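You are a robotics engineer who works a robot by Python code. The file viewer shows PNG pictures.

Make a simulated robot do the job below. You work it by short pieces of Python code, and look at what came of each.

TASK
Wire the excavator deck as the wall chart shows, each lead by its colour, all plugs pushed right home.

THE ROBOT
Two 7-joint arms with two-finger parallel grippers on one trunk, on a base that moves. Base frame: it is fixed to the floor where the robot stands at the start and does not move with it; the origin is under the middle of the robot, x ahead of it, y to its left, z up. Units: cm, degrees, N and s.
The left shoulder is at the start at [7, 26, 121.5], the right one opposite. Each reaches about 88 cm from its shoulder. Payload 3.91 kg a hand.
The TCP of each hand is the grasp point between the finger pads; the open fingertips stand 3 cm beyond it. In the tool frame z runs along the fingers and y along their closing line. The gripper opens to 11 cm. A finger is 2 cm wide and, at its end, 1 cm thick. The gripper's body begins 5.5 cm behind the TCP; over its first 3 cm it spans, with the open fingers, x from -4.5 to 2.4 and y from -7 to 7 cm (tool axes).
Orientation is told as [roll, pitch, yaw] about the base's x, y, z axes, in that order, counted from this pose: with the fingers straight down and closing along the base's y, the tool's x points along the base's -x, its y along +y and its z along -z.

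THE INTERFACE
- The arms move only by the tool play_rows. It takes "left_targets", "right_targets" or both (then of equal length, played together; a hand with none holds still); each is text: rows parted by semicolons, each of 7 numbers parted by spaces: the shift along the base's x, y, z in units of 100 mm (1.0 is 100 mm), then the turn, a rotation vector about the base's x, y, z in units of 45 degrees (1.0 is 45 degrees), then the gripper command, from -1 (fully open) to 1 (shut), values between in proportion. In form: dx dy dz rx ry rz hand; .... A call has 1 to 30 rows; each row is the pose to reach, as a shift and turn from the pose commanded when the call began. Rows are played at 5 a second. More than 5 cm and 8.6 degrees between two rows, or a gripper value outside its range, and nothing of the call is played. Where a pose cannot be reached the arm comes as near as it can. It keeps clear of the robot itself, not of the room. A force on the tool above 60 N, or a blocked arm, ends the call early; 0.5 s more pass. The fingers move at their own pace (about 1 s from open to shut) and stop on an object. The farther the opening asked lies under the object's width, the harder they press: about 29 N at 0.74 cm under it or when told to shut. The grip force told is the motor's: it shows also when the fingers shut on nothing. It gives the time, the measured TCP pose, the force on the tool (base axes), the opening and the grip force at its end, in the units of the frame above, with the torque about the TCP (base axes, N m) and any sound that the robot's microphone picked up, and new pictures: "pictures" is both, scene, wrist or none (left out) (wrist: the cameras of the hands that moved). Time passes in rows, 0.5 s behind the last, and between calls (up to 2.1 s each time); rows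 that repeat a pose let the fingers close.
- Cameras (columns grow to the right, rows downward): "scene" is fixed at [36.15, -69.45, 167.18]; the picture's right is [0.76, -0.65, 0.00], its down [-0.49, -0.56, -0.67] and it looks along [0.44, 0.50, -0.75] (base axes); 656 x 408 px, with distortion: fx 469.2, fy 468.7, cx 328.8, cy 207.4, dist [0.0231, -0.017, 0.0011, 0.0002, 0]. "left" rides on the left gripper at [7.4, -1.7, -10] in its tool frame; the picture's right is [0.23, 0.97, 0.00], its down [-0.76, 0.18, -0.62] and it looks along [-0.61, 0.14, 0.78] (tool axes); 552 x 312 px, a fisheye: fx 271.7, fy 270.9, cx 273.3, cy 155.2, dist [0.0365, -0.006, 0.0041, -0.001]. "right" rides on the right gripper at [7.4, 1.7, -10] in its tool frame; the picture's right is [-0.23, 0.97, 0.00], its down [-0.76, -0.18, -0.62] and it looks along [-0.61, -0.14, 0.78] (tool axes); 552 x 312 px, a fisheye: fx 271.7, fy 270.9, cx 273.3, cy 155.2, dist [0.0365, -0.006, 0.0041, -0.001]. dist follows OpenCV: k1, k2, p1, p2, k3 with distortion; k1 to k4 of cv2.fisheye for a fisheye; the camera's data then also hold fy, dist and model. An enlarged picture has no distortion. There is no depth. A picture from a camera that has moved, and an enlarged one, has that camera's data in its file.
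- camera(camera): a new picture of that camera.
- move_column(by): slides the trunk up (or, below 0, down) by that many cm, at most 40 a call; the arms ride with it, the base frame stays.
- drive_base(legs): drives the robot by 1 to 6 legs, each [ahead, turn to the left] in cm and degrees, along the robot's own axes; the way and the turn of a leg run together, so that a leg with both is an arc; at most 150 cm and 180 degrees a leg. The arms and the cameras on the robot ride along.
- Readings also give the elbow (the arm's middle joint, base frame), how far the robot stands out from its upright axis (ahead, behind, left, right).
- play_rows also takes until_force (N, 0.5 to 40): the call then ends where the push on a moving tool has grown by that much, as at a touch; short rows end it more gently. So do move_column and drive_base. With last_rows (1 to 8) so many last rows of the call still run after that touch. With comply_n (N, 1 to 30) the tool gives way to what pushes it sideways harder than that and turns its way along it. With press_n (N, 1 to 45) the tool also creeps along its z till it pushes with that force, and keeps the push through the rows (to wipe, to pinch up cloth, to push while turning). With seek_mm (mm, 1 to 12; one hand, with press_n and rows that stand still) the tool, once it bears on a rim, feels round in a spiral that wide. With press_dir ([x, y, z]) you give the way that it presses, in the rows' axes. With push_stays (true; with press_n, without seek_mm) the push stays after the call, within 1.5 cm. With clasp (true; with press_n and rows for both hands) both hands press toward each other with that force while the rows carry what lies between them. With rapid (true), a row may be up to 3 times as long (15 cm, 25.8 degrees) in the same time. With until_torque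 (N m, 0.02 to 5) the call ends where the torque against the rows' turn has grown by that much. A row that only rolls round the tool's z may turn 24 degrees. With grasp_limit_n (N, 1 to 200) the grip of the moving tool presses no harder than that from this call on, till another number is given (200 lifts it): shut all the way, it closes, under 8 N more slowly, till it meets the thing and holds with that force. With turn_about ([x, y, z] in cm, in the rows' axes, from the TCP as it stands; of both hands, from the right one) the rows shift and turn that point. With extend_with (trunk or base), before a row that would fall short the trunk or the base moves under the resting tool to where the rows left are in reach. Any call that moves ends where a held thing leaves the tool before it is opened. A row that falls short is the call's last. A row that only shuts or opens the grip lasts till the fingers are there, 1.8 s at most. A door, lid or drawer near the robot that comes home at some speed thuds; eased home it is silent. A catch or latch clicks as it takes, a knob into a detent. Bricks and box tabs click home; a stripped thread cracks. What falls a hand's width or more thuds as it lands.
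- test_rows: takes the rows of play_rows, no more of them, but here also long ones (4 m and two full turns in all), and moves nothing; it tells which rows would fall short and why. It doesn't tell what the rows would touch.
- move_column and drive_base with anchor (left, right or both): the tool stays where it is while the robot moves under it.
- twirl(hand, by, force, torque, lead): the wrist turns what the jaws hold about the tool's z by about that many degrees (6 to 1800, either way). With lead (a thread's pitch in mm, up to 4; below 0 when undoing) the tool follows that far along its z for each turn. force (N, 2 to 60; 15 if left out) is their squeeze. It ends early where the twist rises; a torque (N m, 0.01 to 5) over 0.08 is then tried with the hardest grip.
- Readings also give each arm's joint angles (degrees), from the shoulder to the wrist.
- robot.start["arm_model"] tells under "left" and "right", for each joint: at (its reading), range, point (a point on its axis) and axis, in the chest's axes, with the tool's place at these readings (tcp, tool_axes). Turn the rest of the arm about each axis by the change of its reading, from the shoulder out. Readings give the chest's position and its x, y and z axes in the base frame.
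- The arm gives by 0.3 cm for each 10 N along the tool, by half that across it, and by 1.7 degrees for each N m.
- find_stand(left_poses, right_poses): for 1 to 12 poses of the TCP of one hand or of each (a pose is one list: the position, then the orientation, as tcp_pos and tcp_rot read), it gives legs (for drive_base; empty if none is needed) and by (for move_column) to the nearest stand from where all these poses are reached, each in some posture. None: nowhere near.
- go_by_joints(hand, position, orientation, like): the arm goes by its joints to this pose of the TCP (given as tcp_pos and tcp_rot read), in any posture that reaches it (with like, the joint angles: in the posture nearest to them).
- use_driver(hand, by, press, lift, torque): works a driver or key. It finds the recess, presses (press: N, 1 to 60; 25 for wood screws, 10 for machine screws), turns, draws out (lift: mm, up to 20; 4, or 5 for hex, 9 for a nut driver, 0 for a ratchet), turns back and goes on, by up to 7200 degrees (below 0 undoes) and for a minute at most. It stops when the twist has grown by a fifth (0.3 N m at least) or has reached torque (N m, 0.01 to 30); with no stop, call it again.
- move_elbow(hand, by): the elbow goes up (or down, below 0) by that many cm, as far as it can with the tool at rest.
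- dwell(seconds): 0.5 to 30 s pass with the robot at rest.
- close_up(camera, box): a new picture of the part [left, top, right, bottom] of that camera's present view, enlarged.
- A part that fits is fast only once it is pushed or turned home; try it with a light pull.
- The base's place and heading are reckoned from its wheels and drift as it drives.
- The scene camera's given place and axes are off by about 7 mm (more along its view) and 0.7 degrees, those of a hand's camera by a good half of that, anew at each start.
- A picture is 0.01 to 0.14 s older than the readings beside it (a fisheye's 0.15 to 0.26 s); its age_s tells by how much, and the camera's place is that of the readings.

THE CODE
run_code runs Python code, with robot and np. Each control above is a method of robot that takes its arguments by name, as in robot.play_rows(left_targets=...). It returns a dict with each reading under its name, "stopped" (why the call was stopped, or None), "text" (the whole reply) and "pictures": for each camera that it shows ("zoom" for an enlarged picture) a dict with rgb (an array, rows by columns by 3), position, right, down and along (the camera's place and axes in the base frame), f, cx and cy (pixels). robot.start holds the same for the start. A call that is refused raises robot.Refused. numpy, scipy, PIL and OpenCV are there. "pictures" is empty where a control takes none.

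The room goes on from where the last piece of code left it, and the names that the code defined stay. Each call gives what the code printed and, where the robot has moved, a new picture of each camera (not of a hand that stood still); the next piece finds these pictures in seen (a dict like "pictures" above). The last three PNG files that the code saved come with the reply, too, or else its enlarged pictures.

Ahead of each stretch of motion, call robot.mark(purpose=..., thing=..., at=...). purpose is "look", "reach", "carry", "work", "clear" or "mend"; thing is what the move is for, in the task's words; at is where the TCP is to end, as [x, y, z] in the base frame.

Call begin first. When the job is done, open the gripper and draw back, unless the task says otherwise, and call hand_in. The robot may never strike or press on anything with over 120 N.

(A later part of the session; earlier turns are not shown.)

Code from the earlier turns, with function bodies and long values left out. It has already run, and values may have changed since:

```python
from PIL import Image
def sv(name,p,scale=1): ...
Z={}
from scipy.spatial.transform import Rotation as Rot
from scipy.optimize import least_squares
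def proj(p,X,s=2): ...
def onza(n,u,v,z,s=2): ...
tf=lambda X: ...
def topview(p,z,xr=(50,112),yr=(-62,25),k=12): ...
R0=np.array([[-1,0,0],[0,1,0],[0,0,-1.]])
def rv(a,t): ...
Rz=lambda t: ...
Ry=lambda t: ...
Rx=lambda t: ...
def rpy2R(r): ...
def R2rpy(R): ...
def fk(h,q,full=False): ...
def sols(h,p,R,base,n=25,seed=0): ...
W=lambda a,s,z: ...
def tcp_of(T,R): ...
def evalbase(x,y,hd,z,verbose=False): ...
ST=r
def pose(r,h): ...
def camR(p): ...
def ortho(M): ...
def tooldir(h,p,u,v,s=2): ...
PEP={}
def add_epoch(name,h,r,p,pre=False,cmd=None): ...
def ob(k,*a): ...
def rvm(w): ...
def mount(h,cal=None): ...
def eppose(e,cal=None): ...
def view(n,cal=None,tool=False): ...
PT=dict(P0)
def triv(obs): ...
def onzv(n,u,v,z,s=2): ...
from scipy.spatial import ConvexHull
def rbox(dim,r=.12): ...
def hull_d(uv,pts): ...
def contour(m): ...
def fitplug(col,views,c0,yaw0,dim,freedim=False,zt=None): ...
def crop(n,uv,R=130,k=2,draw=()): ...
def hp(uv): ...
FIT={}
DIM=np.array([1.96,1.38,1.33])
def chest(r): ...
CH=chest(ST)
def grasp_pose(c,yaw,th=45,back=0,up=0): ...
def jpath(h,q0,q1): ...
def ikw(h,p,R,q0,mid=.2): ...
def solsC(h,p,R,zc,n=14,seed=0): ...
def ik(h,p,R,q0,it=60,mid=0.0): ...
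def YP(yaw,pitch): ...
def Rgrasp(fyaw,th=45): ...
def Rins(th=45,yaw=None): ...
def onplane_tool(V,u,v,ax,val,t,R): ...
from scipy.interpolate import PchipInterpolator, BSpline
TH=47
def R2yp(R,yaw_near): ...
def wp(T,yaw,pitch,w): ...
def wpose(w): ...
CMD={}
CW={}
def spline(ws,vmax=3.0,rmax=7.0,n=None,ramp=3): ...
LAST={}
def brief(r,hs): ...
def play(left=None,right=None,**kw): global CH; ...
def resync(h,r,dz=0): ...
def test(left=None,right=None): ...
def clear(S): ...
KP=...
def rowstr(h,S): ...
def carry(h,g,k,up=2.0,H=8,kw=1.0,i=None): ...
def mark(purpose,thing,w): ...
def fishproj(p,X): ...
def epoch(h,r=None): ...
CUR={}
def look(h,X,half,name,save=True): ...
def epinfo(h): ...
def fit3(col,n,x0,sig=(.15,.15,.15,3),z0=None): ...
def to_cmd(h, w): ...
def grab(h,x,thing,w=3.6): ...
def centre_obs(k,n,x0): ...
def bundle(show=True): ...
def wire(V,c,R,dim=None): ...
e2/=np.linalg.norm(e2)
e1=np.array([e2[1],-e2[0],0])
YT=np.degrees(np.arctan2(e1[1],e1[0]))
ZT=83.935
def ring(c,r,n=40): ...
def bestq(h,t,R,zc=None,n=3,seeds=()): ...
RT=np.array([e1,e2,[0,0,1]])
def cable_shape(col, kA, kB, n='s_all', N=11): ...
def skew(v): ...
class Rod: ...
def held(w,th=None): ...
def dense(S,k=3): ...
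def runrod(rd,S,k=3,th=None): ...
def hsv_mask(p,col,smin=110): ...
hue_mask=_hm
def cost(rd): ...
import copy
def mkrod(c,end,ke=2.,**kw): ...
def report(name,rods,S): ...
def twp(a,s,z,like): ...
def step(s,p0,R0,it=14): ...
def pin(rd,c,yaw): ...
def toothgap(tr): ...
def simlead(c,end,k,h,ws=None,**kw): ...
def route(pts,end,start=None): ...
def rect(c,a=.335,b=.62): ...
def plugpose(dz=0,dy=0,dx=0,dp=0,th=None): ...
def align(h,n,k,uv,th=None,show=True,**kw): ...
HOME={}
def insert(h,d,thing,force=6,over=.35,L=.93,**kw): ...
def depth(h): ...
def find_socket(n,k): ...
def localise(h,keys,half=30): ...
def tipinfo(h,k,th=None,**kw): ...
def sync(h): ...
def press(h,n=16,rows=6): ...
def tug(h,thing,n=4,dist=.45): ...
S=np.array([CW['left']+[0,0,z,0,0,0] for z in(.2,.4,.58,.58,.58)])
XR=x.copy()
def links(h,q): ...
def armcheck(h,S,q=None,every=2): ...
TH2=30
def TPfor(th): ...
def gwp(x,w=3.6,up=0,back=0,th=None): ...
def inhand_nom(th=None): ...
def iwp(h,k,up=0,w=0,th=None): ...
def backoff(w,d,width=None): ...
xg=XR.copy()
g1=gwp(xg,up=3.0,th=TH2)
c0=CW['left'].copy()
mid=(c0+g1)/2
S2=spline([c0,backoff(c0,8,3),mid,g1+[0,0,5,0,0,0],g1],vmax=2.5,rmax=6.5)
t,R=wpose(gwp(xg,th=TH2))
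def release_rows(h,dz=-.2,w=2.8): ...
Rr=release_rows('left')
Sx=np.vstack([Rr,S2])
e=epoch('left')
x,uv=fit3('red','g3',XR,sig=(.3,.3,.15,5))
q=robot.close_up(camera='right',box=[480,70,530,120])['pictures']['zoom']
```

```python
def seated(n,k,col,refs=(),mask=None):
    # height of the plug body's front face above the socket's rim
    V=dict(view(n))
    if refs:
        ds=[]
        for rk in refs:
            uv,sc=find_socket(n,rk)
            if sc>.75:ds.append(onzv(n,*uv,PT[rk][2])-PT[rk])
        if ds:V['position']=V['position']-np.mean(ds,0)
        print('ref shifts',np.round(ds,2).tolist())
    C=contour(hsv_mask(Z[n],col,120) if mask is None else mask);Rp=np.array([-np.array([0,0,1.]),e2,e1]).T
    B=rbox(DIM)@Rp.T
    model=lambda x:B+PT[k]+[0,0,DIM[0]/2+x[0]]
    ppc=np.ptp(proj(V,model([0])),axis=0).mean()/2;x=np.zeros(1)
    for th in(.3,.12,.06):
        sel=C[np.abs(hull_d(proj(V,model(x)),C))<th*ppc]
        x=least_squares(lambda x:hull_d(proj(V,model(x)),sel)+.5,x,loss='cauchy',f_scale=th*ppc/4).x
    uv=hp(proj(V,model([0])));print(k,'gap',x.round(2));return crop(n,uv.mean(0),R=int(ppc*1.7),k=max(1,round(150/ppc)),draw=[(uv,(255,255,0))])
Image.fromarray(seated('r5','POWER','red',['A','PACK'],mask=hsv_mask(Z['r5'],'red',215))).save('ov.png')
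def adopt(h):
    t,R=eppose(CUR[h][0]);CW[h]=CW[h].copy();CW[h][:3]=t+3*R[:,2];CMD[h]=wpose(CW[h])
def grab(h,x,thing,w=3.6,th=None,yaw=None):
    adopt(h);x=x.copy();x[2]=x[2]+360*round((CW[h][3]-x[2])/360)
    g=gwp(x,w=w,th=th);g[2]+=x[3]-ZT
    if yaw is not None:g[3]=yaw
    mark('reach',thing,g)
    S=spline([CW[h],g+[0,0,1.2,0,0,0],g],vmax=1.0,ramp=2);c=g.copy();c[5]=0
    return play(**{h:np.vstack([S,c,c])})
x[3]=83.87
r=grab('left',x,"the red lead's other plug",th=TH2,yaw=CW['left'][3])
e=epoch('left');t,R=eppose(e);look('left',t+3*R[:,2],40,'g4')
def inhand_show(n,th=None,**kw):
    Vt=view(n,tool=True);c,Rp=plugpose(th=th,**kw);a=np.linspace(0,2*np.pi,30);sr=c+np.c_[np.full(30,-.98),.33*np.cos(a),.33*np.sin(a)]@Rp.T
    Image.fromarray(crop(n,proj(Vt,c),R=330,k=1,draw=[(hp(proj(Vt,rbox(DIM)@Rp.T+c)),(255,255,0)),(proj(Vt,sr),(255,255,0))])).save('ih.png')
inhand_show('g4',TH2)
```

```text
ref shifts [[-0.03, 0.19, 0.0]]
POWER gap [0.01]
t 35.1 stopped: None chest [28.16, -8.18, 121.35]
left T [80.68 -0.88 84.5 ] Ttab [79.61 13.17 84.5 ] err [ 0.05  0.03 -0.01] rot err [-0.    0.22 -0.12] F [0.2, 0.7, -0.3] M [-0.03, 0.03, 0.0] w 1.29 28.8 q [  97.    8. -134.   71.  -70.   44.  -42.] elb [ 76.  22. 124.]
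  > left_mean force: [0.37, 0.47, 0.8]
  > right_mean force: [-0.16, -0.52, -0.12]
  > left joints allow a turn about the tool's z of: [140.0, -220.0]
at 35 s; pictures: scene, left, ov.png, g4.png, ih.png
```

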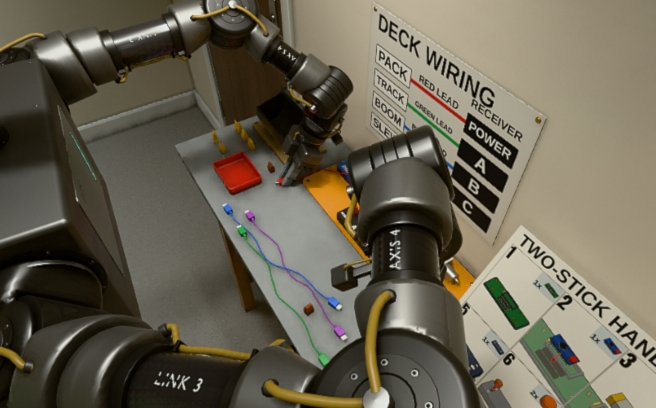

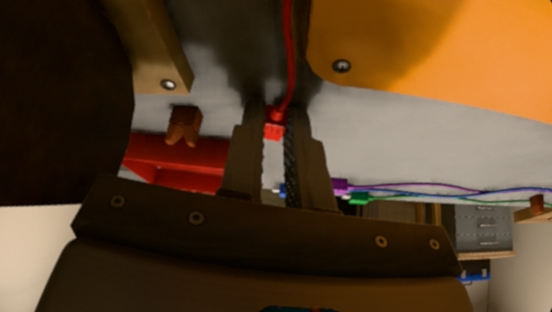

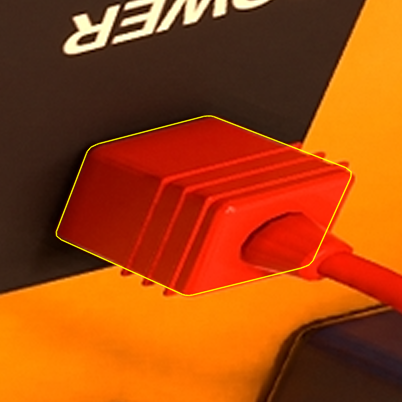

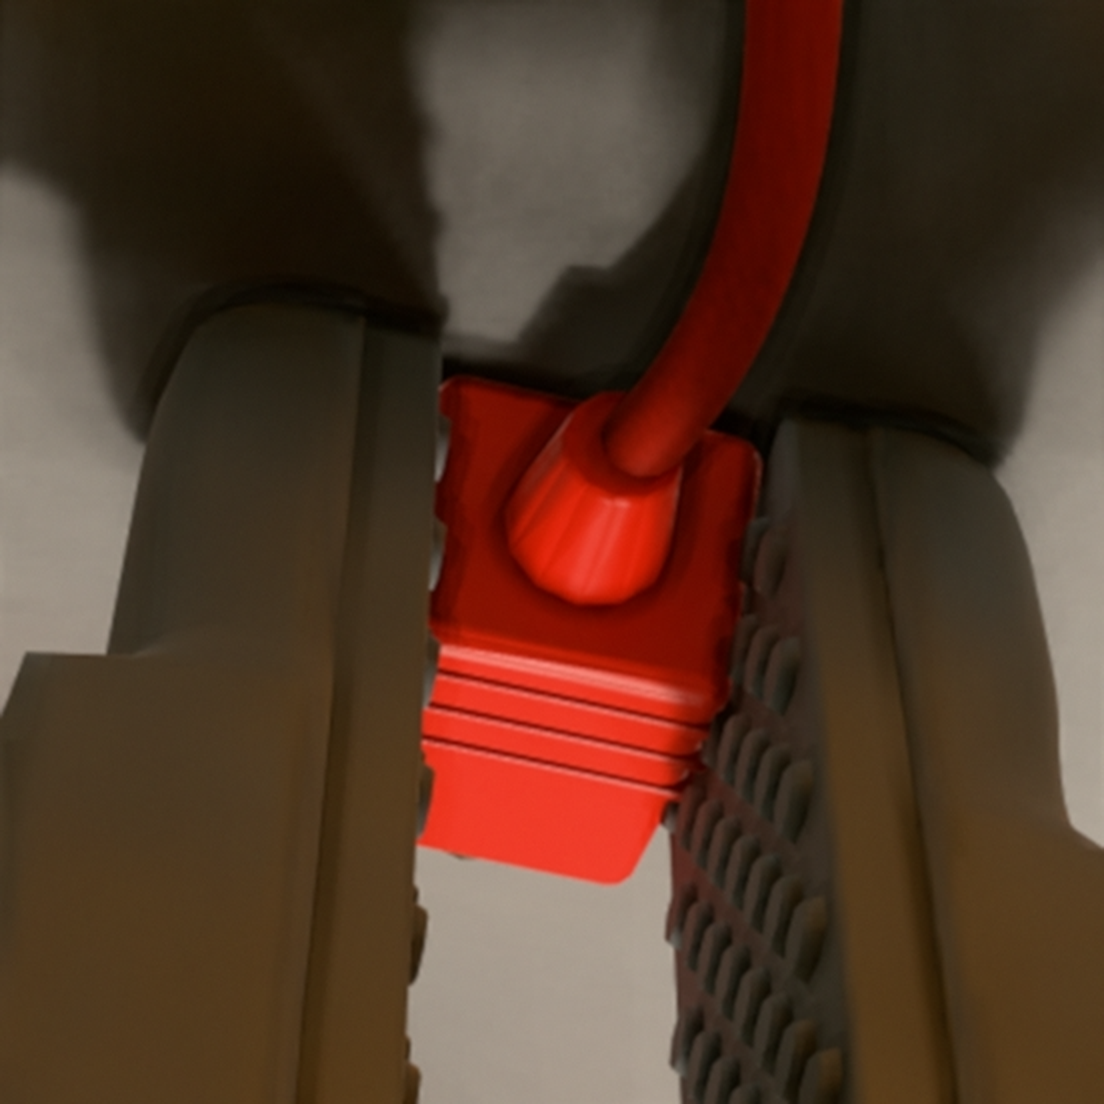

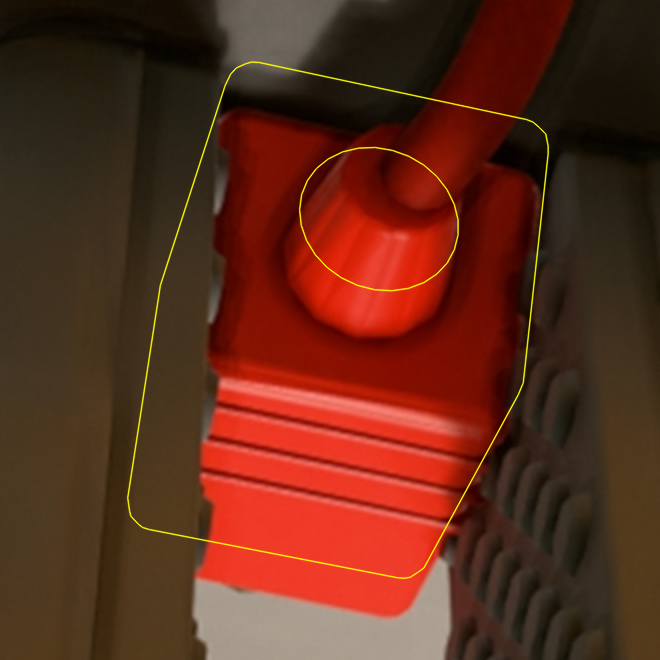

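```python
def fit_inhand(n,col,th=None,x0=(0,0,0),sig=(.15,.1,1.0),mask=None):
    Vt=view(n,tool=True);C=contour(hsv_mask(Z[n],col,130) if mask is None else mask);B=rbox(DIM);x=np.array(x0,float);x0=x.copy()
    def model(x):c,Rp=plugpose(th=th,dx=x[0],dz=x[1],dp=x[2]);return B@Rp.T+c
    def edgesel(x,t):
        uv=proj(Vt,model(x));H=ConvexHull(uv).equations;D=C@H[:,:2].T+H[:,2];k=D.argmax(1)
        c,Rp=plugpose(th=th);up=proj(Vt,c+Rp[:,1]*.1)-proj(Vt,c);up/=np.linalg.norm(up)
        return C[(np.abs(D.max(1))<t)&(np.abs(H[k,:2]@up)<.25)]   # only the edges that the fingers do not hide
    for t in(70,30,12,6):
        sel=edgesel(x,t);k=np.sqrt(8/max(1,len(sel)))
        def res(x):
            d=hull_d(proj(Vt,model(x)),sel)+.5;s=t/4;return np.r_[np.sign(d)*np.sqrt(np.log1p((d/s)**2))*k*s/3,(x-x0)/sig]
        x=least_squares(res,x).x
    print('in hand dx,dz,dp',x.round(2));return dict(dx=x[0],dz=x[1],dp=x[2])
IH=fit_inhand('g4','red',TH2,x0=(0,.08,0),sig=(.2,.05,.5),mask=hue_mask(Z['g4'],'red')&hsv_mask(Z['g4'],'red',200));inhand_show('g4',TH2,**IH)
adopt('left');i=iwp('left','PACK',3.6,th=TH2);i[:3]+=IH['dz']*e1+[0,0,IH['dx']]
g=CW['left'].copy();m=(g+i)/2;m[:3]=W(86,8,97)
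Sx=spline([g,g+[0,0,7,0,0,0],m,i+[0,0,3.5,0,0,0],i],vmax=2.2,rmax=6.5);print(len(Sx));armcheck('left',np.vstack([Sx,iwp('left','PACK',0,th=TH2)]));test(left=Sx)
```

```text
in hand dx,dz,dp [0.24 0.08 0.19]
20
  T [79.6 13.1 85. ] [-203.  -30.    0.] hand a<95.6 s 4.4..19.4 z>84.5 arm a<95.8 z>94.8 [  97.    8. -134.   72.  -71.   44.  -41.] 0.0
  T [79.8 12.9 87.6] [-203.  -28.    0.] hand a<95.6 s 4.3..19.3 z>87.1 arm a<95.5 z>97.6 [ 100.   10. -131.   76.  -72.   43.  -39.] 0.0
  T [81.2 11.9 91.3] [-202.  -19.    0.] hand a<95.5 s 3.7..18.6 z>91.0 arm a<93.8 z>102.4 [ 105.   15. -125.   85.  -70.   34.  -31.] 0.0
  T [83.1 10.4 93.5] [-200.   -7.    0.] hand a<95.0 s 2.9..17.6 z>93.4 arm a<91.3 z>105.4 [ 108.   19. -120.   94.  -67.   22.  -22.] 0.0
  T [85.2  9.  94.7] [-198.    5.    0.] hand a<94.1 s 1.8..16.4 z>94.6 arm a<88.7 z>106.6 [ 110.   20. -118.  101.  -65.    9.  -14.] 0.0
  T [87.4  7.5 95.3] [-196.   17.    0.] hand a<92.9 s 0.5..15.1 z>95.0 arm a<87.0 z>106.6 [ 110.   20. -117.  106.  -64.   -5.   -7.] 0.0
  T [89.8  5.9 95.6] [-194.   30.    0.] hand a<91.8 s -0.9..13.5 z>95.1 arm a<86.1 z>105.4 [ 109.   17. -118.  109.  -64.  -20.   -0.] 0.0
  T [92.3  4.3 95.4] [-193.   42.    0.] hand a<93.1 s -2.5..11.8 z>94.8 arm a<85.7 z>103.2 [ 106.   13. -119.  109.  -66.  -35.    7.] 0.0
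  T [94.9  2.7 94.4] [-191.   54.    0.] hand a<95.5 s -4.2..9.9 z>93.6 arm a<86.0 z>99.5 [ 101.    8. -121.  105.  -69.  -51.   13.] 0.0
  T [96.1  2.  92.4] [-190.   60.    0.] hand a<96.6 s -5.0..9.0 z>91.6 arm a<86.3 z>96.2 [  95.    6. -121.  100.  -70.  -59.   13.] 0.0
  T [96.   2.  88.1] [-190.   60.    0.] hand a<96.5 s -5.0..9.0 z>87.2 arm a<86.3 z>91.8 [  89.    8. -121.   96.  -64.  -64.    5.] 0.0
every row is in reach
at 35 s; pictures: scene, ih.png
```

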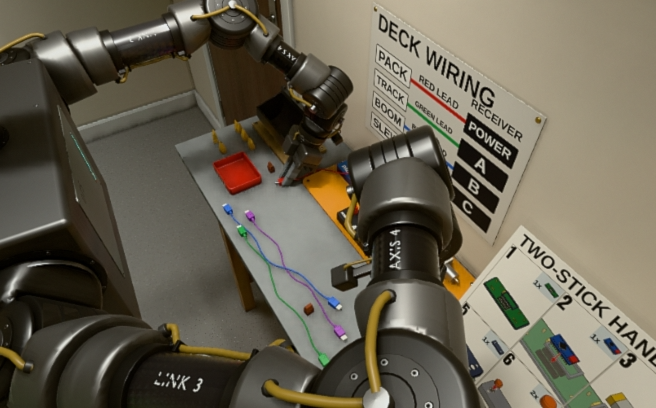

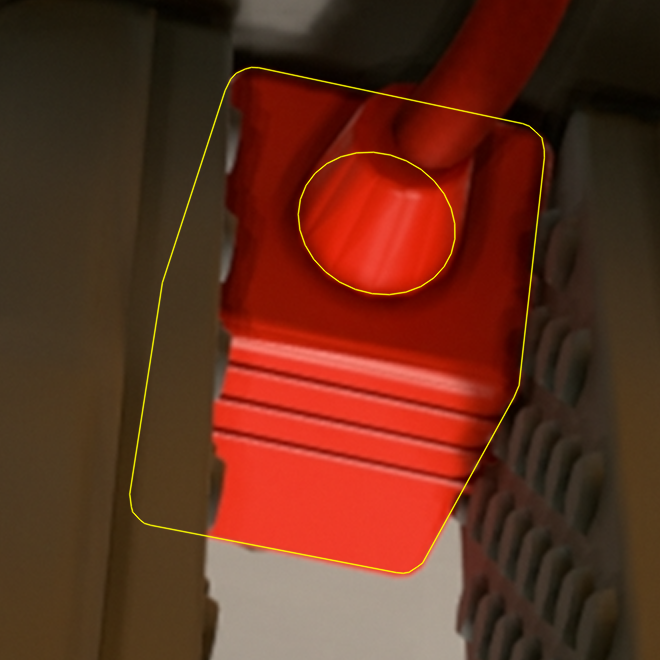

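```python
mark('carry',"the red lead's other plug to PACK",i);r=play(left=Sx)
e=epoch('left');localise('left',['BOOM','SLEW','TRACK','A','B','C']);t,R=eppose(e);look('left',t+3*R[:,2]-[0,0,1.5],55,'i6')
IH2=fit_inhand('i6','red',TH2,x0=(IH['dx'],IH['dz'],IH['dp']),sig=(.03,.05,1));d=tipinfo('left','PACK',th=TH2,**IH2)
align('left','i6','PACK',proj(view('i6'),PT['PACK']),th=TH2,**IH2)
```

```text
t 39.5 stopped: None chest [28.02, -8.13, 121.39]
left T [ 95.11 -14.71  91.94] Ttab [96.22  2.05 91.94] err [0.11 0.06 0.02] rot err [-0.21  0.24 -0.12] F [-0.8, -0.3, 0.1] M [0.03, -0.01, -0.02] w 1.29 28.8 q [  98.    4. -127.  100.  -66.  -57.   16.] elb [ 76.  19. 125.]
  > left joints allow a turn about the tool's z of: [200.0, -360.0]
  not seen SLEW 0.56
  not seen A 0.25
  not seen B 0.26
  not seen C 0.31
localised by ['BOOM', 'TRACK'] shift [ 0.14 -0.08  0.06  0.   -0.01  0.01] res(cm) [ 0. -0. -0.  0.]
in hand dx,dz,dp [ 0.23  0.08 -0.12]
tip - socket [ 0.17 -0.04  2.73]  body front above the rim 3.66 axis [-0.   -0.01 -1.  ]
socket vs map [-0.  0.  0.] tip - socket [ 0.17 -0.04  2.73] axis [-0.   -0.01 -1.  ] wide [-0.   -1.    0.01]
at 39 s; pictures: scene, left, i6.png, ov.png
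```

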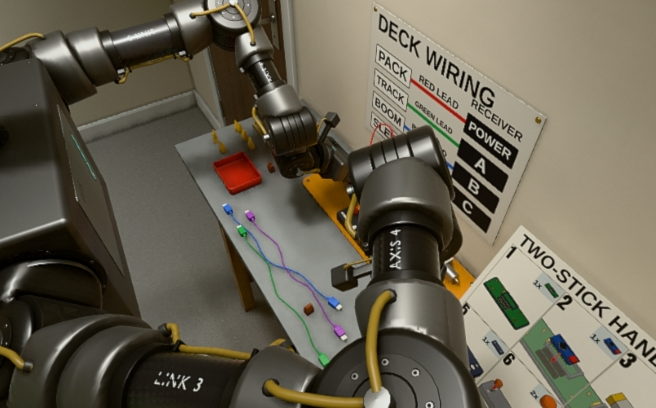

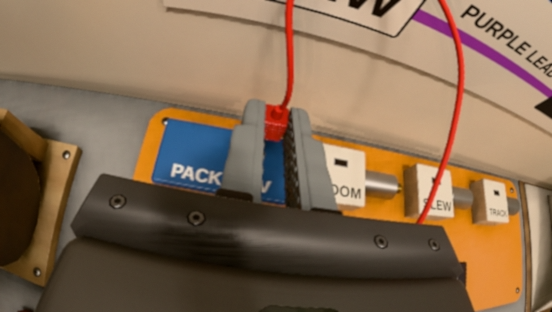

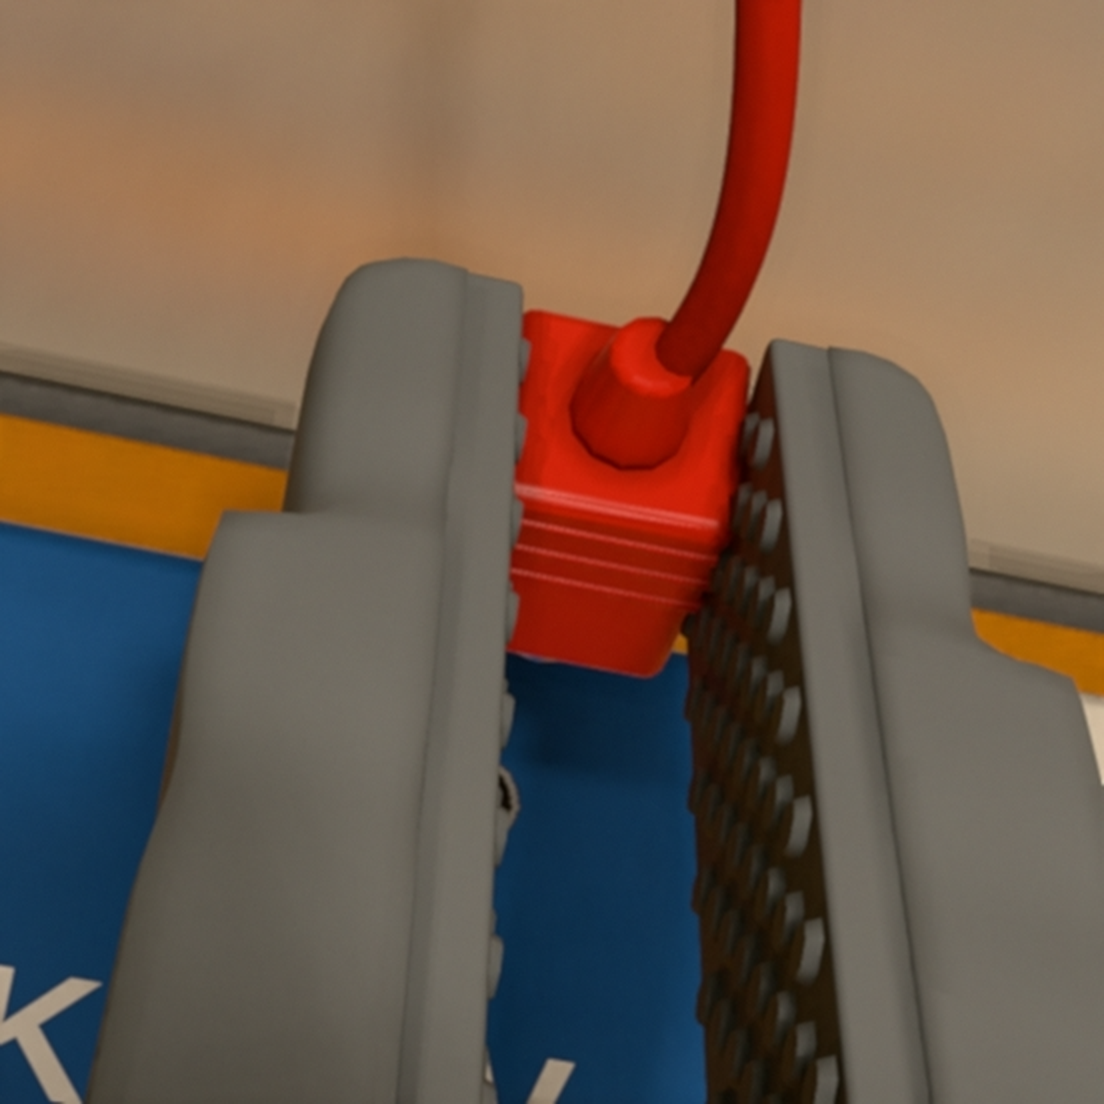

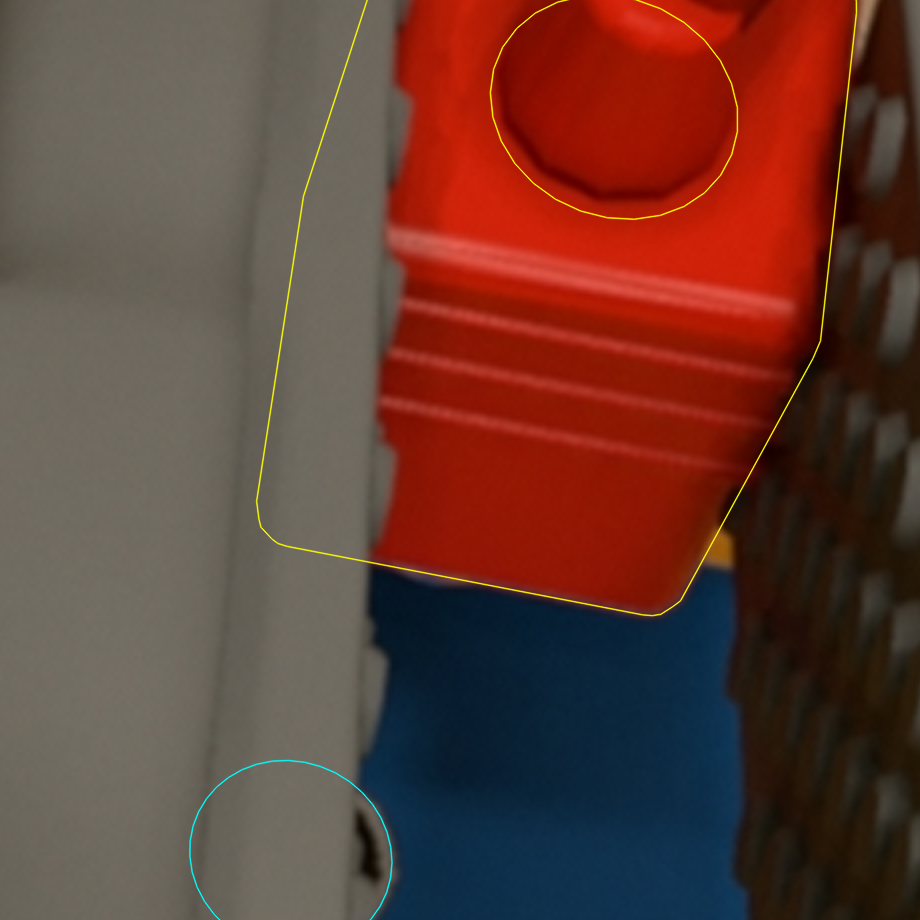

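```python
def insert(h,d,thing,force=17,over=1.0,L=.93,**kw):
    adopt(h);w0=CW[h].copy();w=w0.copy();w[:3]-=d[0]*e1+d[1]*e2;z0=w0[2]-d[2]
    home=w.copy();home[2]=z0-L;HOME[h]=home;t,R=pose(LAST[h],h);HOME[h+'off']=t+3*R[:,2]-w0[:3]
    zs=list(np.arange(w0[2]-.3,z0+.35,-.5))+list(np.arange(z0+.3,z0-L-over-.01,-.17))
    S=np.array([np.r_[w0[:2]+(w[:2]-w0[:2])*min(1,(j+1)/3),z,w[3:]] for j,z in enumerate(zs)])
    mark('work',thing,home);r=play(**{h:S},until_force=force,**kw);depth(h);return r
r=insert('left',d,"the red lead's plug into PACK")
e=epoch('left');localise('left',['BOOM','SLEW','TRACK']);tipinfo('left','PACK',th=TH2,**IH2);t,R=eppose(e);look('left',t+3*R[:,2]-[0,0,.5],45,'i7')
```

```text
t 43.7 stopped: stopped in row 19 (left hand): the force on the tool changed by as much as was asked; the commanded pose now lies on the row's line, as far along as the tool got chest [28.02, -8.18, 121.35]
left T [ 95.06 -14.74  88.45] Ttab [96.18  2.02 88.45] err [0.05 0.02 1.11] rot err [-0.2  -0.57 -0.26] F [1.5, -0.8, 2.2] M [0.01, -0.16, -0.04] w 1.29 29.3 q [  92.    5. -126.   96.  -62.  -62.   10.] elb [ 76.  20. 121.]
  > left joints allow a turn about the tool's z of: [200.0, -360.0]
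  > heard: snap
  > stopped in row 19 (left hand): the force on the tool changed by as much as was asked; the commanded pose now lies on the row's line, as far along as the tool got
from home (a,s,z): [ 0.12 -0.07  0.17]
localised by ['BOOM', 'SLEW', 'TRACK'] shift [ 0.05 -0.04 -0.11 -0.04  0.01 -0.08] res(cm) [ 0.01 -0.   -0.01  0.    0.   -0.  ]
tip - socket [ 0.02 -0.   -0.98]  body front above the rim -0.05 axis [ 0.01 -0.   -1.  ]
at 44 s; pictures: scene, left, i7.png
```

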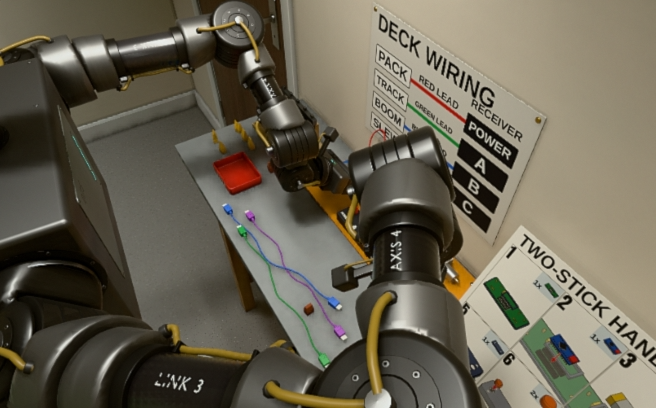

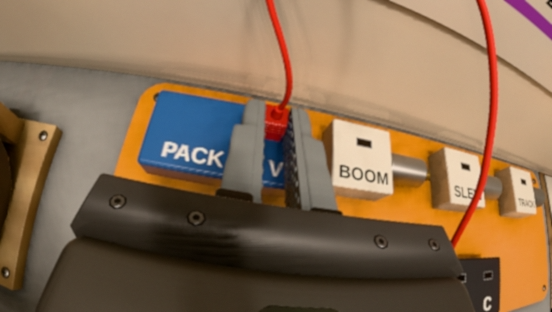

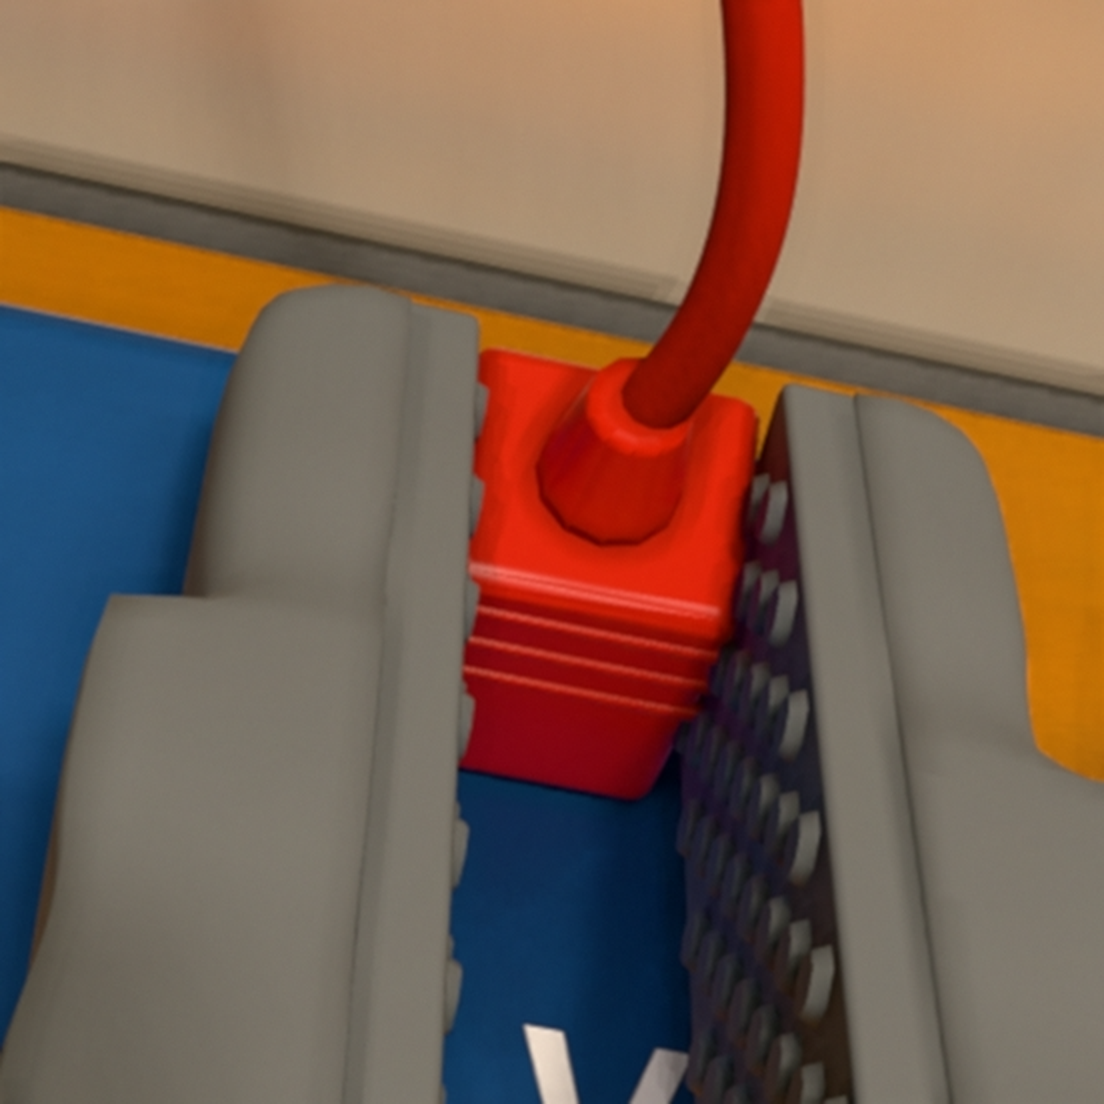

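```python
def tug(h,thing,dist=.3):
    sync(h);S=np.array([CW[h]+np.eye(len(CW[h]))[2]*z for z in(dist/2,dist,dist,dist)])
    mark('work',thing+', light pull',CW[h]);r=play(**{h:S});depth(h);return r
r=tug('left',"the red lead's plug in PACK")
e=epoch('left');localise('left',['BOOM','SLEW','TRACK']);tipinfo('left','PACK',th=TH2,**IH2)
# waypoints get a seventh number: a sideways lean
def wp(T,yaw,pitch,w,roll=0):return np.r_[T,yaw,pitch,w,roll].astype(float)
def wpose(w):R=Rz(w[3])@Ry(w[4])@Rx(w[6] if len(w)>6 else 0)@R0;return w[:3]-3*R[:,2],R
for h in CW:CW[h]=np.r_[CW[h][:6],0]
def UP(z):return np.array([0,0,z,0,0,0,0.])
def spline(ws,vmax=3.0,rmax=7.0,n=None,ramp=3):
    ws=np.array(ws);k=min(3,len(ws)-1);m=len(ws)
    kn=np.r_[np.zeros(k),np.linspace(0,1,m-k+1),np.ones(k)]
    D=BSpline(kn,ws,k)(np.linspace(0,1,200));PR=[wpose(w) for w in D];P=np.array([p for p,_ in PR]);Q=Rot.from_matrix(np.array([R for _,R in PR]))
    da=np.degrees((Q[1:]*Q[:-1].inv()).magnitude())
    c=np.r_[0,np.cumsum(np.maximum(np.maximum(np.linalg.norm(np.diff(P,axis=0),axis=1)/vmax,da/rmax),1e-6))]
    if n is None:n=int(np.ceil(c[-1]+ramp))
    v=np.minimum(1,np.minimum((np.arange(n)+1)/(ramp+1),(n-np.arange(n))/(ramp+1)));u=np.cumsum(v)/v.sum()*c[-1]
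    return np.array([np.interp(u,c,D[:,j]) for j in range(ws.shape[1])]).T
def dense(S,k=3):
    S=np.array(S);u=np.linspace(0,len(S)-1,(len(S)-1)*k+1);return np.array([np.interp(u,np.arange(len(S)),S[:,j]) for j in range(S.shape[1])]).T
def report(name,rods,S,th=None):
    res=[]
    for rd in rods:
        rd=copy.deepcopy(rd);tr=runrod(rd,S,2,th);f=rd.free();res.append(rd);print('  ',name,'free',f[0].round(1),'yaw',round(f[1])%360,'roll',round(f[2]),'tooth gap',toothgap(tr),'min a',tr[...,0].min().round(1),'min s',tr[...,1].min().round(1))
    return res
def mixwp(g,i,u,T,roll=0):w=g+(i-g)*u;w[:3]=W(*T);w[5]=0;w[6]=roll;return w
ENS=[(7,1.5,.1),(7,.4,.2),(7.7,.4,.4),(7.7,1.5,.2)]
rodsof=lambda c,end:[mkrod(c,end,ell=e_,mp=m_,mu=u_) for e_,m_,u_ in ENS]
BL=rodsof('blue','L');g=gwp(FIT['bL'],w=0);i=iwp('right','BOOM',3.6);ih=iwp('right','BOOM',0)
print(tf(wpose(mixwp(g,i,.5,(80,0,95),-30))[1][:,2]))
for nm,(m1,m2,ro) in{'a':((70,9,97),(88,4,102),-35),'b':((68,7,100),(88,3,106),-35),'c':((72,10,96),(90,6,100),-40)}.items():
    ws=[g,g+UP(6),mixwp(g,i,.25,m1,ro*.8),mixwp(g,i,.75,m2,ro*.8),i+UP(4),i];Sx=spline(ws,vmax=2.6,rmax=6.5);print(nm,len(Sx))
    _=report(nm,BL,np.vstack([g,Sx,spline([i,ih],vmax=1)]))
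    test(right=np.vstack([spline([CW['right'],g],n=6,ramp=0),Sx]))
```

```text
t 44.6 stopped: None chest [28.14, -8.03, 121.39]
left T [ 95.07 -14.74  88.46] Ttab [96.19  2.02 88.46] err [ 0.06  0.02 -0.33] rot err [-0.08  0.12 -0.36] F [2.4, -1.6, -0.8] M [-0.03, -0.04, -0.03] w 1.29 28.8 q [  92.    5. -126.   96.  -62.  -62.   10.] elb [ 76.  20. 121.]
  > left_mean force: [2.45, -1.7, -1.06]
  > right_mean force: [0.15, -0.45, -0.08]
  > left joints allow a turn about the tool's z of: [200.0, -360.0]
from home (a,s,z): [ 0.13 -0.07  0.18]
localised by ['BOOM', 'SLEW', 'TRACK'] shift [ 0.04 -0.1  -0.2  -0.03  0.01  0.05] res(cm) [ 0.   -0.   -0.01  0.    0.   -0.  ]
tip - socket [ 0.04 -0.02 -1.01]  body front above the rim -0.08 axis [-0. -0. -1.]
[ 0.31  0.39 -0.87]
a 25
   a free [ 74.4 -18.1  84.6] yaw 169 roll 1 tooth gap [15.7, 2.7] min a 64.7 min s -23.6
   a free [ 74.  -16.1  84.6] yaw 169 roll 90 tooth gap [15.7, 2.3] min a 64.7 min s -23.6
   a free [ 73.6 -17.2  84.6] yaw 182 roll 90 tooth gap [15.7, 2.4] min a 64.7 min s -23.6
   a free [ 73.8 -19.3  84.6] yaw 182 roll 1 tooth gap [15.7, 2.8] min a 64.7 min s -23.6
Traceback (most recent call last):
  File "code59", line 36, in <module>
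    test(right=np.vstack([spline([CW['right'],g],n=6,ramp=0),Sx]))
    ~~~~^^^^^^^^^^^^^^^^^^^^^^^^^^^^^^^^^^^^^^^^^^^^^^^^^^^^^^^^^^
  File "code23", line 47, in test
    print(robot.test_rows(**{h+'_targets':rowstr(h,S) for h,S in(('left',left),('right',right)) if S is not None})['text'])
          ~~~~~~~~~~~~~~~^^^^^^^^^^^^^^^^^^^^^^^^^^^^^^^^^^^^^^^^^^^^^^^^^^^^^^^^^^^^^^^^^^^^^^^^^^^^^^^^^^^^^^^^^
Refused: the rows must be a list of 1 to 30 entries
at 45 s; pictures: scene, 157_zoom.png, 158_zoom.png, 159_zoom.png
```

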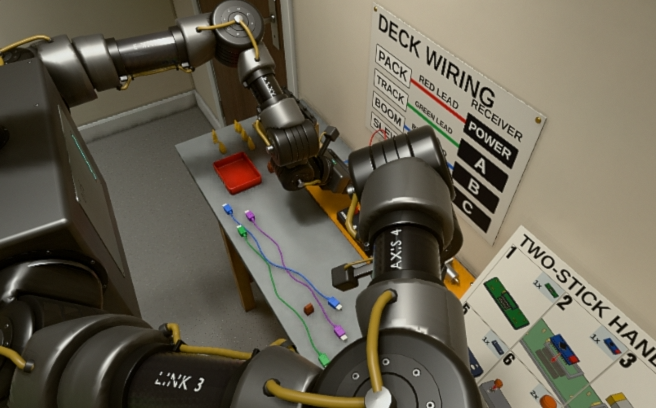

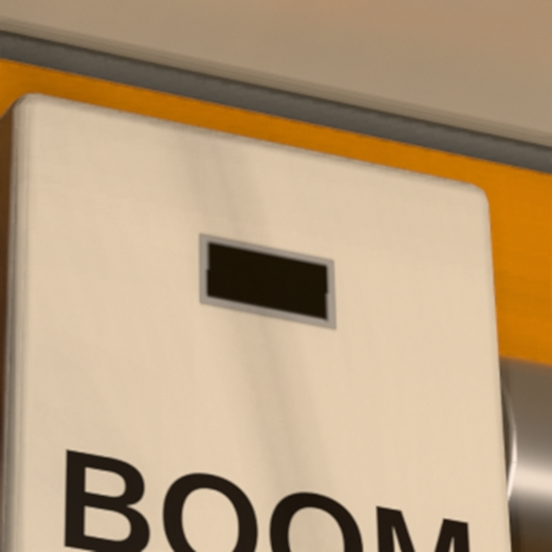

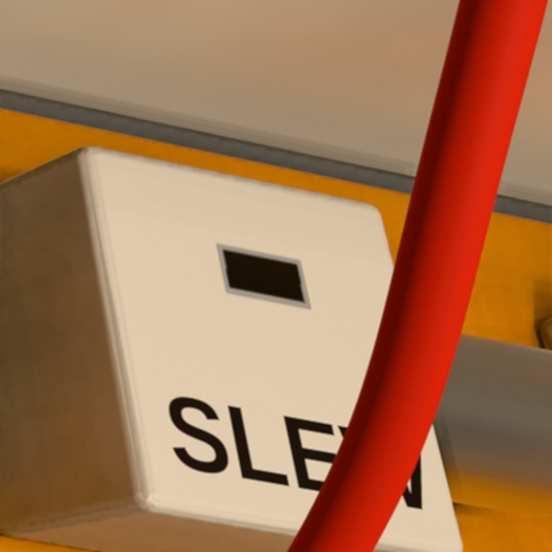

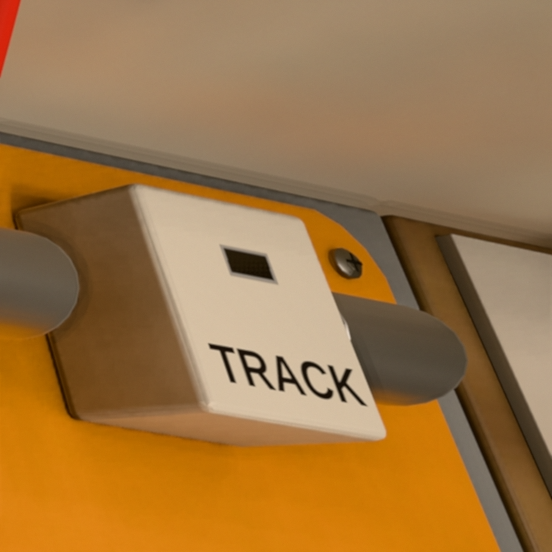

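```python
def tug(h,thing,n=5):
    sync(h);S=np.array([CW[h]+UP(.12*j) for j in range(1,9)])
    mark('work',thing+', light pull',CW[h]);r=play(**{h:S},until_force=n);depth(h);sync(h);return r
r=tug('left',"the red lead's plug in PACK",4)
def test2(h,g,Sx):
    A=spline([CW[h],g],n=4,ramp=0);k=int(np.ceil(len(Sx)/26));test(**{h:np.vstack([A,Sx[::-k][::-1]])})
ENS2=ENS+[(7.4,.8,.2),(7,.8,.3)]
rodsof=lambda c,end:[mkrod(c,end,ell=e_,mp=m_,mu=u_) for e_,m_,u_ in ENS2]
BL=rodsof('blue','L')
for nm,(m1,m2,ro) in{'d':((70,7,94),(87,-1,98),-30),'e':((70,6,96),(86,-3,100),-25),'f':((72,8,93),(88,2,96),-35),'g':((69,4,94),(85,-5,97),-20)}.items():
    ws=[g,g+UP(6),mixwp(g,i,.25,m1,ro*.8),mixwp(g,i,.75,m2,ro*.8),i+UP(3),i];Sx=spline(ws,vmax=2.6,rmax=6.5);print(nm,len(Sx))
    _=report(nm,BL,np.vstack([g,Sx,spline([i,ih],vmax=1)]));test2('right',g,Sx)
```

```text
t 45.7 stopped: stopped in row 3 (left hand): the force on the tool changed by as much as was asked; the commanded pose now lies on the row's line, as far along as the tool got chest [28.17, -8.04, 121.4]
left T [ 95.08 -14.73  88.46] Ttab [96.19  2.03 88.46] err [ 0.06  0.02 -1.  ] rot err [ 0.    0.3  -0.27] F [1.8, -1.0, -2.2] M [-0.06, 0.02, -0.04] w 1.29 28.9 q [  92.    5. -126.   96.  -62.  -62.    9.] elb [ 76.  20. 121.]
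  > left joints allow a turn about the tool's z of: [200.0, -360.0]
  > stopped in row 3 (left hand): the force on the tool changed by as much as was asked; the commanded pose now lies on the row's line, as far along as the tool got
from home (a,s,z): [ 0.14 -0.06  0.18]
d 24
   d free [ 73.4 -21.8  84.6] yaw 194 roll 1 tooth gap [15.8, 2.7] min a 64.7 min s -25.4
   d free [ 73.3 -21.2  84.6] yaw 192 roll 1 tooth gap [15.8, 2.6] min a 64.7 min s -25.7
   d free [ 72.4 -20.1  84.6] yaw 202 roll 90 tooth gap [15.8, 2.1] min a 64.7 min s -24.6
   d free [ 72.6 -21.8  84.6] yaw 206 roll 1 tooth gap [15.8, 2.4] min a 64.7 min s -24.5
   d free [ 72.8 -21.3  84.6] yaw 199 roll 1 tooth gap [15.8, 2.3] min a 64.7 min s -24.6
   d free [ 72.  -21.5  84.6] yaw 208 roll 1 tooth gap [15.8, 2.1] min a 64.7 min s -24.2
right hand would fall short: row 9, 10, 11, 12, 13, 14, 15, 16, 17, 18, 19, 20, 21, 22, 23, 24, 25, 26, 27, 28 (row 9: the arm would meet the other arm; short by 1.4 cm and 4.0 degrees; the last pose is in reach with the trunk moved by -10.0 cm; with extend_with the robot looks for a place from which the rows are in reach)
e 24
   e free [ 73.  -22.1  84.6] yaw 200 roll 1 tooth gap [15.9, 3.0] min a 64.7 min s -25.2
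   e free [ 73.3 -21.4  84.6] yaw 193 roll 1 tooth gap [15.9, 2.5] min a 64.7 min s -25.3
   e free [ 72.5 -20.6  84.6] yaw 205 roll 90 tooth gap [15.9, 2.1] min a 64.7 min s -25.0
   e free [ 72.4 -21.8  84.6] yaw 205 roll 1 tooth gap [15.9, 2.3] min a 64.7 min s -24.3
   e free [ 72.9 -21.6  84.6] yaw 200 roll 1 tooth gap [15.9, 2.4] min a 64.7 min s -24.6
   e free [ 71.9 -21.4  84.6] yaw 208 roll 1 tooth gap [15.9, 2.1] min a 64.7 min s -24.1
right hand would fall short: row 9, 10, 11, 12, 13, 14, 15, 16, 17, 18, 19, 20, 21, 22, 23, 24, 25, 26, 27, 28 (row 9: the arm would meet the other arm; short by 1.8 cm and 4.0 degrees; the last pose is in reach with the trunk moved by -10.0 cm; with extend_with the robot looks for a place from which the rows are in reach)
f 24
   f free [ 73.1 -20.9  84.6] yaw 189 roll 1 tooth gap [14.6, 2.6] min a 64.7 min s -24.4
   f free [ 73.  -20.4  84.6] yaw 189 roll 1 tooth gap [14.6, 2.4] min a 64.7 min s -25.0
   f free [ 72.4 -19.5  84.6] yaw 199 roll 90 tooth gap [14.6, 2.2] min a 64.7 min s -24.4
   f free [ 72.8 -21.3  84.6] yaw 199 roll 1 tooth gap [14.6, 2.4] min a 64.7 min s -24.2
   f free [ 72.7 -20.9  84.6] yaw 196 roll 1 tooth gap [14.6, 2.3] min a 64.7 min s -24.3
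   f free [ 72.3 -21.   84.6] yaw 204 roll 1 tooth gap [14.6, 2.2] min a 64.7 min s -24.0
right hand would fall short: row 9, 10, 11, 12, 13, 14, 15, 16, 17, 18, 19, 20, 21, 22, 23, 24, 25, 26, 27, 28 (row 9: the arm would meet the other arm; short by 1.6 cm and 5.0 degrees; the last pose is in reach with the trunk moved by -10.0 cm; with extend_with the robot looks for a place from which the rows are in reach)
g 24
   g free [ 75.6 -24.7  84.6] yaw 201 roll 1 tooth gap [16.0, 2.5] min a 64.7 min s -28.7
   g free [ 75.7 -24.   84.6] yaw 198 roll 1 tooth gap [16.0, 2.4] min a 64.7 min s -28.7
   g free [ 73.4 -22.3  84.6] yaw 211 roll 90 tooth gap [16.0, 2.3] min a 64.7 min s -27.4
   g free [ 72.9 -22.7  84.6] yaw 210 roll 1 tooth gap [16.0, 2.1] min a 64.7 min s -25.6
   g free [ 73.7 -23.6  84.6] yaw 209 roll 1 tooth gap [16.0, 2.2] min a 64.7 min s -27.6
   g free [ 72.1 -22.1  84.6] yaw 210 roll 1 tooth gap [16.0, 2.2] min a 64.7 min s -24.7
right hand would fall short: row 9, 10, 11, 12, 13, 14, 15, 16, 17, 18, 19, 20, 21, 22, 23, 24, 25, 26, 27, 28 (row 9: the arm would meet the other arm; short by 1.7 cm and 5.0 degrees; the last pose is in reach with the trunk moved by -10.0 cm; with extend_with the robot looks for a place from which the rows are in reach)
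at 46 s; pictures: scene
```

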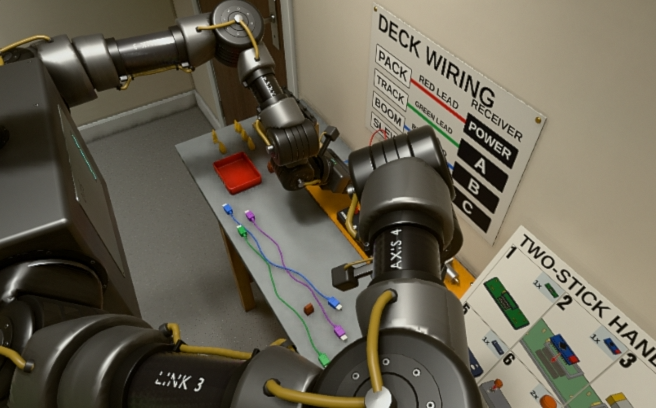

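```python
def release_rows(h,dz=-.1,w=2.8):
    a=CW[h].copy();a[2]+=dz;b=a.copy();b[5]=w;return np.array([a,b,b])
Rr=release_rows('left',-.15);c0=Rr[-1]
park=c0.copy();park[:3]=W(80,25,108);park[5]=4
b1=backoff(c0,6)+UP(2)
SL=spline([c0,b1,twp(82,8,102,c0),park],vmax=2.6);print(len(SL))
g1=gwp(FIT['bL'],up=3.0,back=.5);cr=CW['right'].copy()
wsr=[cr,wp(W(69,-26,104),cr[3]+.3*(g1[3]-cr[3]),-12,8),wp(g1[:3]+UP(8)[:3]-6*e2,g1[3]-8,-42,3.6),g1]
SR=spline(wsr,vmax=3.2,rmax=7);print(len(SR))
n=len(SR);SLa=np.vstack([Rr,SL[:4]]);SLb=np.vstack([SL[4:]]+[SL[-1]]*(n-len(SL)+4))
armcheck('left',SL,every=4);armcheck('right',SR,every=4)
SLall=np.vstack([SLa[-3:],SLb]);SRall=np.vstack([[cr]*3,SR]);print(len(SLall));test(left=SLall,right=SRall)
```

```text
18
20
  T [95.7  2.  88.8] [-190.   60.    3.    0.] hand a<96.2 s -5.0..9.0 z>87.9 arm a<85.9 z>92.5 [  90.    6. -122.   97.  -66.  -63.   10.] 0.0
  T [90.3  4.  94.1] [-190.   60.    3.    0.] hand a<90.8 s -3.0..11.0 z>93.2 arm a<82.2 z>97.9 [ 104.   -5. -135.  115.  -83.  -54.   49.] 0.0
  T [ 85.    9.6 100. ] [-190.   60.    3.    0.] hand a<85.5 s 2.6..16.6 z>99.1 arm a<78.2 z>103.9 [ 118.  -13. -147.  137.  -84.  -51.   76.] 0.2
  T [ 81.6  17.3 104.8] [-190.   60.    3.    0.] hand a<82.1 s 10.3..24.3 z>103.9 arm a<78.5 z>107.8 [ 123.   -1. -147.  144.  -84.  -53.   69.] 3.7
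  T [ 80.1  24.4 107.8] [-190.   60.    4.    0.] hand a<80.6 s 17.4..31.4 z>106.9 arm a<77.8 z>109.2 [ 125.   18. -147.  144.  -84.  -58.   53.] 6.9
  T [ 80.  25. 108.] [-190.   60.    4.    0.] hand a<80.5 s 18.0..32.0 z>107.1 arm a<77.6 z>109.3 [ 126.   19. -147.  144.  -84.  -59.   51.] 7.0
  T [ 72.1 -38.9 105.7] [-13.  -1.  11.   0.] hand a<76.6 s -46.0..-31.7 z>105.7 arm a<77.4 z>117.7 [ 126.   46. -113.  119.  -81.   22.  158.] 0.0
  T [ 70.1 -29.  103.9] [ 8. -9.  9.  0.] hand a<73.5 s -37.0..-22.1 z>103.7 arm a<72.2 z>115.7 [ 124.   38. -109.  135.  -70.   11.  163.] 0.0
  T [ 68.  -16.5 100.7] [ 33. -21.   7.   0.] hand a<72.2 s -28.8..-12.0 z>100.4 arm a<72.6 z>111.6 [ 116.   25. -105.  143.  -62.   -8.  159.] 0.0
  T [66.2 -3.9 96.6] [ 58. -33.   5.   0.] hand a<71.7 s -20.1..-2.2 z>96.1 arm a<77.6 z>106.0 [ 100.   15. -102.  137.  -53.  -23.  133.] 0.0
  T [64.9  7.9 91. ] [ 80. -44.   4.   0.] hand a<71.8 s -9.4..8.6 z>90.3 arm a<78.4 z>98.4 [ 81.   9. -99. 118. -40. -20.  92.] 0.0
  T [64.6 11.5 87.8] [ 86. -47.   4.   0.] hand a<72.7 s -6.3..12.4 z>87.1 arm a<77.7 z>94.6 [  74.    6. -100.  109.  -35.  -15.   79.] 0.0
23
left hand would fall short: row 9, 10, 11, 12, 13, 14, 15, 16, 17, 18, 19, 20, 21, 22, 23 (row 9: joint 3, 5 at its end (1 is at the shoulder); short by 2.5 cm and 1.0 degrees; the last pose is in reach with the trunk moved by 15.0 cm; with extend_with the robot looks for a place from which the rows are in reach)
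at 46 s; pictures: scene
```

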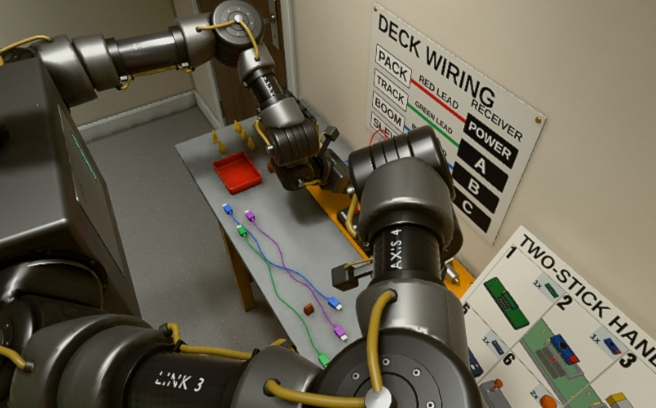

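```python
park=wp(W(85,27,105),-190,36,4)
m1=wp(W(86,8,100),-190,46,3.3)
SL=spline([c0,b1,m1,park],vmax=2.6);print(len(SL))
SLa=np.vstack([Rr,SL[:4]]);SLb=np.vstack([SL[4:]]+[SL[-1]]*(n-len(SL)+4))
armcheck('left',SL,every=3)
SLall=np.vstack([SLa[-3:],SLb]);test(left=SLall,right=SRall)
```

```text
17
  T [95.7  2.  88.8] [-190.   60.    3.    0.] hand a<96.2 s -5.0..9.0 z>87.9 arm a<85.9 z>92.5 [  90.    6. -122.   97.  -66.  -63.   10.] 0.0
  T [92.1  3.4 92.7] [-190.   57.    3.    0.] hand a<92.6 s -3.6..10.4 z>91.8 arm a<83.5 z>97.1 [  96.    5. -122.  108.  -83.  -57.   29.] 0.0
  T [88.6  8.1 97.2] [-190.   51.    3.    0.] hand a<89.3 s 1.1..15.1 z>96.4 arm a<82.1 z>103.1 [ 109.   10. -126.  124.  -78.  -46.   33.] 0.0
  T [ 86.6  14.3 100.6] [-190.   45.    3.    0.] hand a<87.3 s 7.3..21.3 z>99.9 arm a<79.5 z>107.9 [ 117.   24. -124.  132.  -72.  -38.   22.] 0.0
  T [ 85.5  21.1 103.3] [-190.   39.    4.    0.] hand a<86.3 s 14.1..28.1 z>102.6 arm a<79.5 z>111.5 [ 122.   40. -122.  134.  -69.  -29.    5.] 0.0
  T [ 85.   26.4 104.8] [-190.   36.    4.    0.] hand a<85.8 s 19.4..33.4 z>104.2 arm a<79.8 z>113.6 [ 125.   52. -118.  132.  -71.  -21.   -8.] 0.0
  T [ 85.  27. 105.] [-190.   36.    4.    0.] hand a<85.8 s 20.0..34.0 z>104.4 arm a<79.8 z>113.8 [ 125.   53. -118.  132.  -71.  -20.  -10.] 0.0
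every row is in reach
at 46 s; pictures: scene
```

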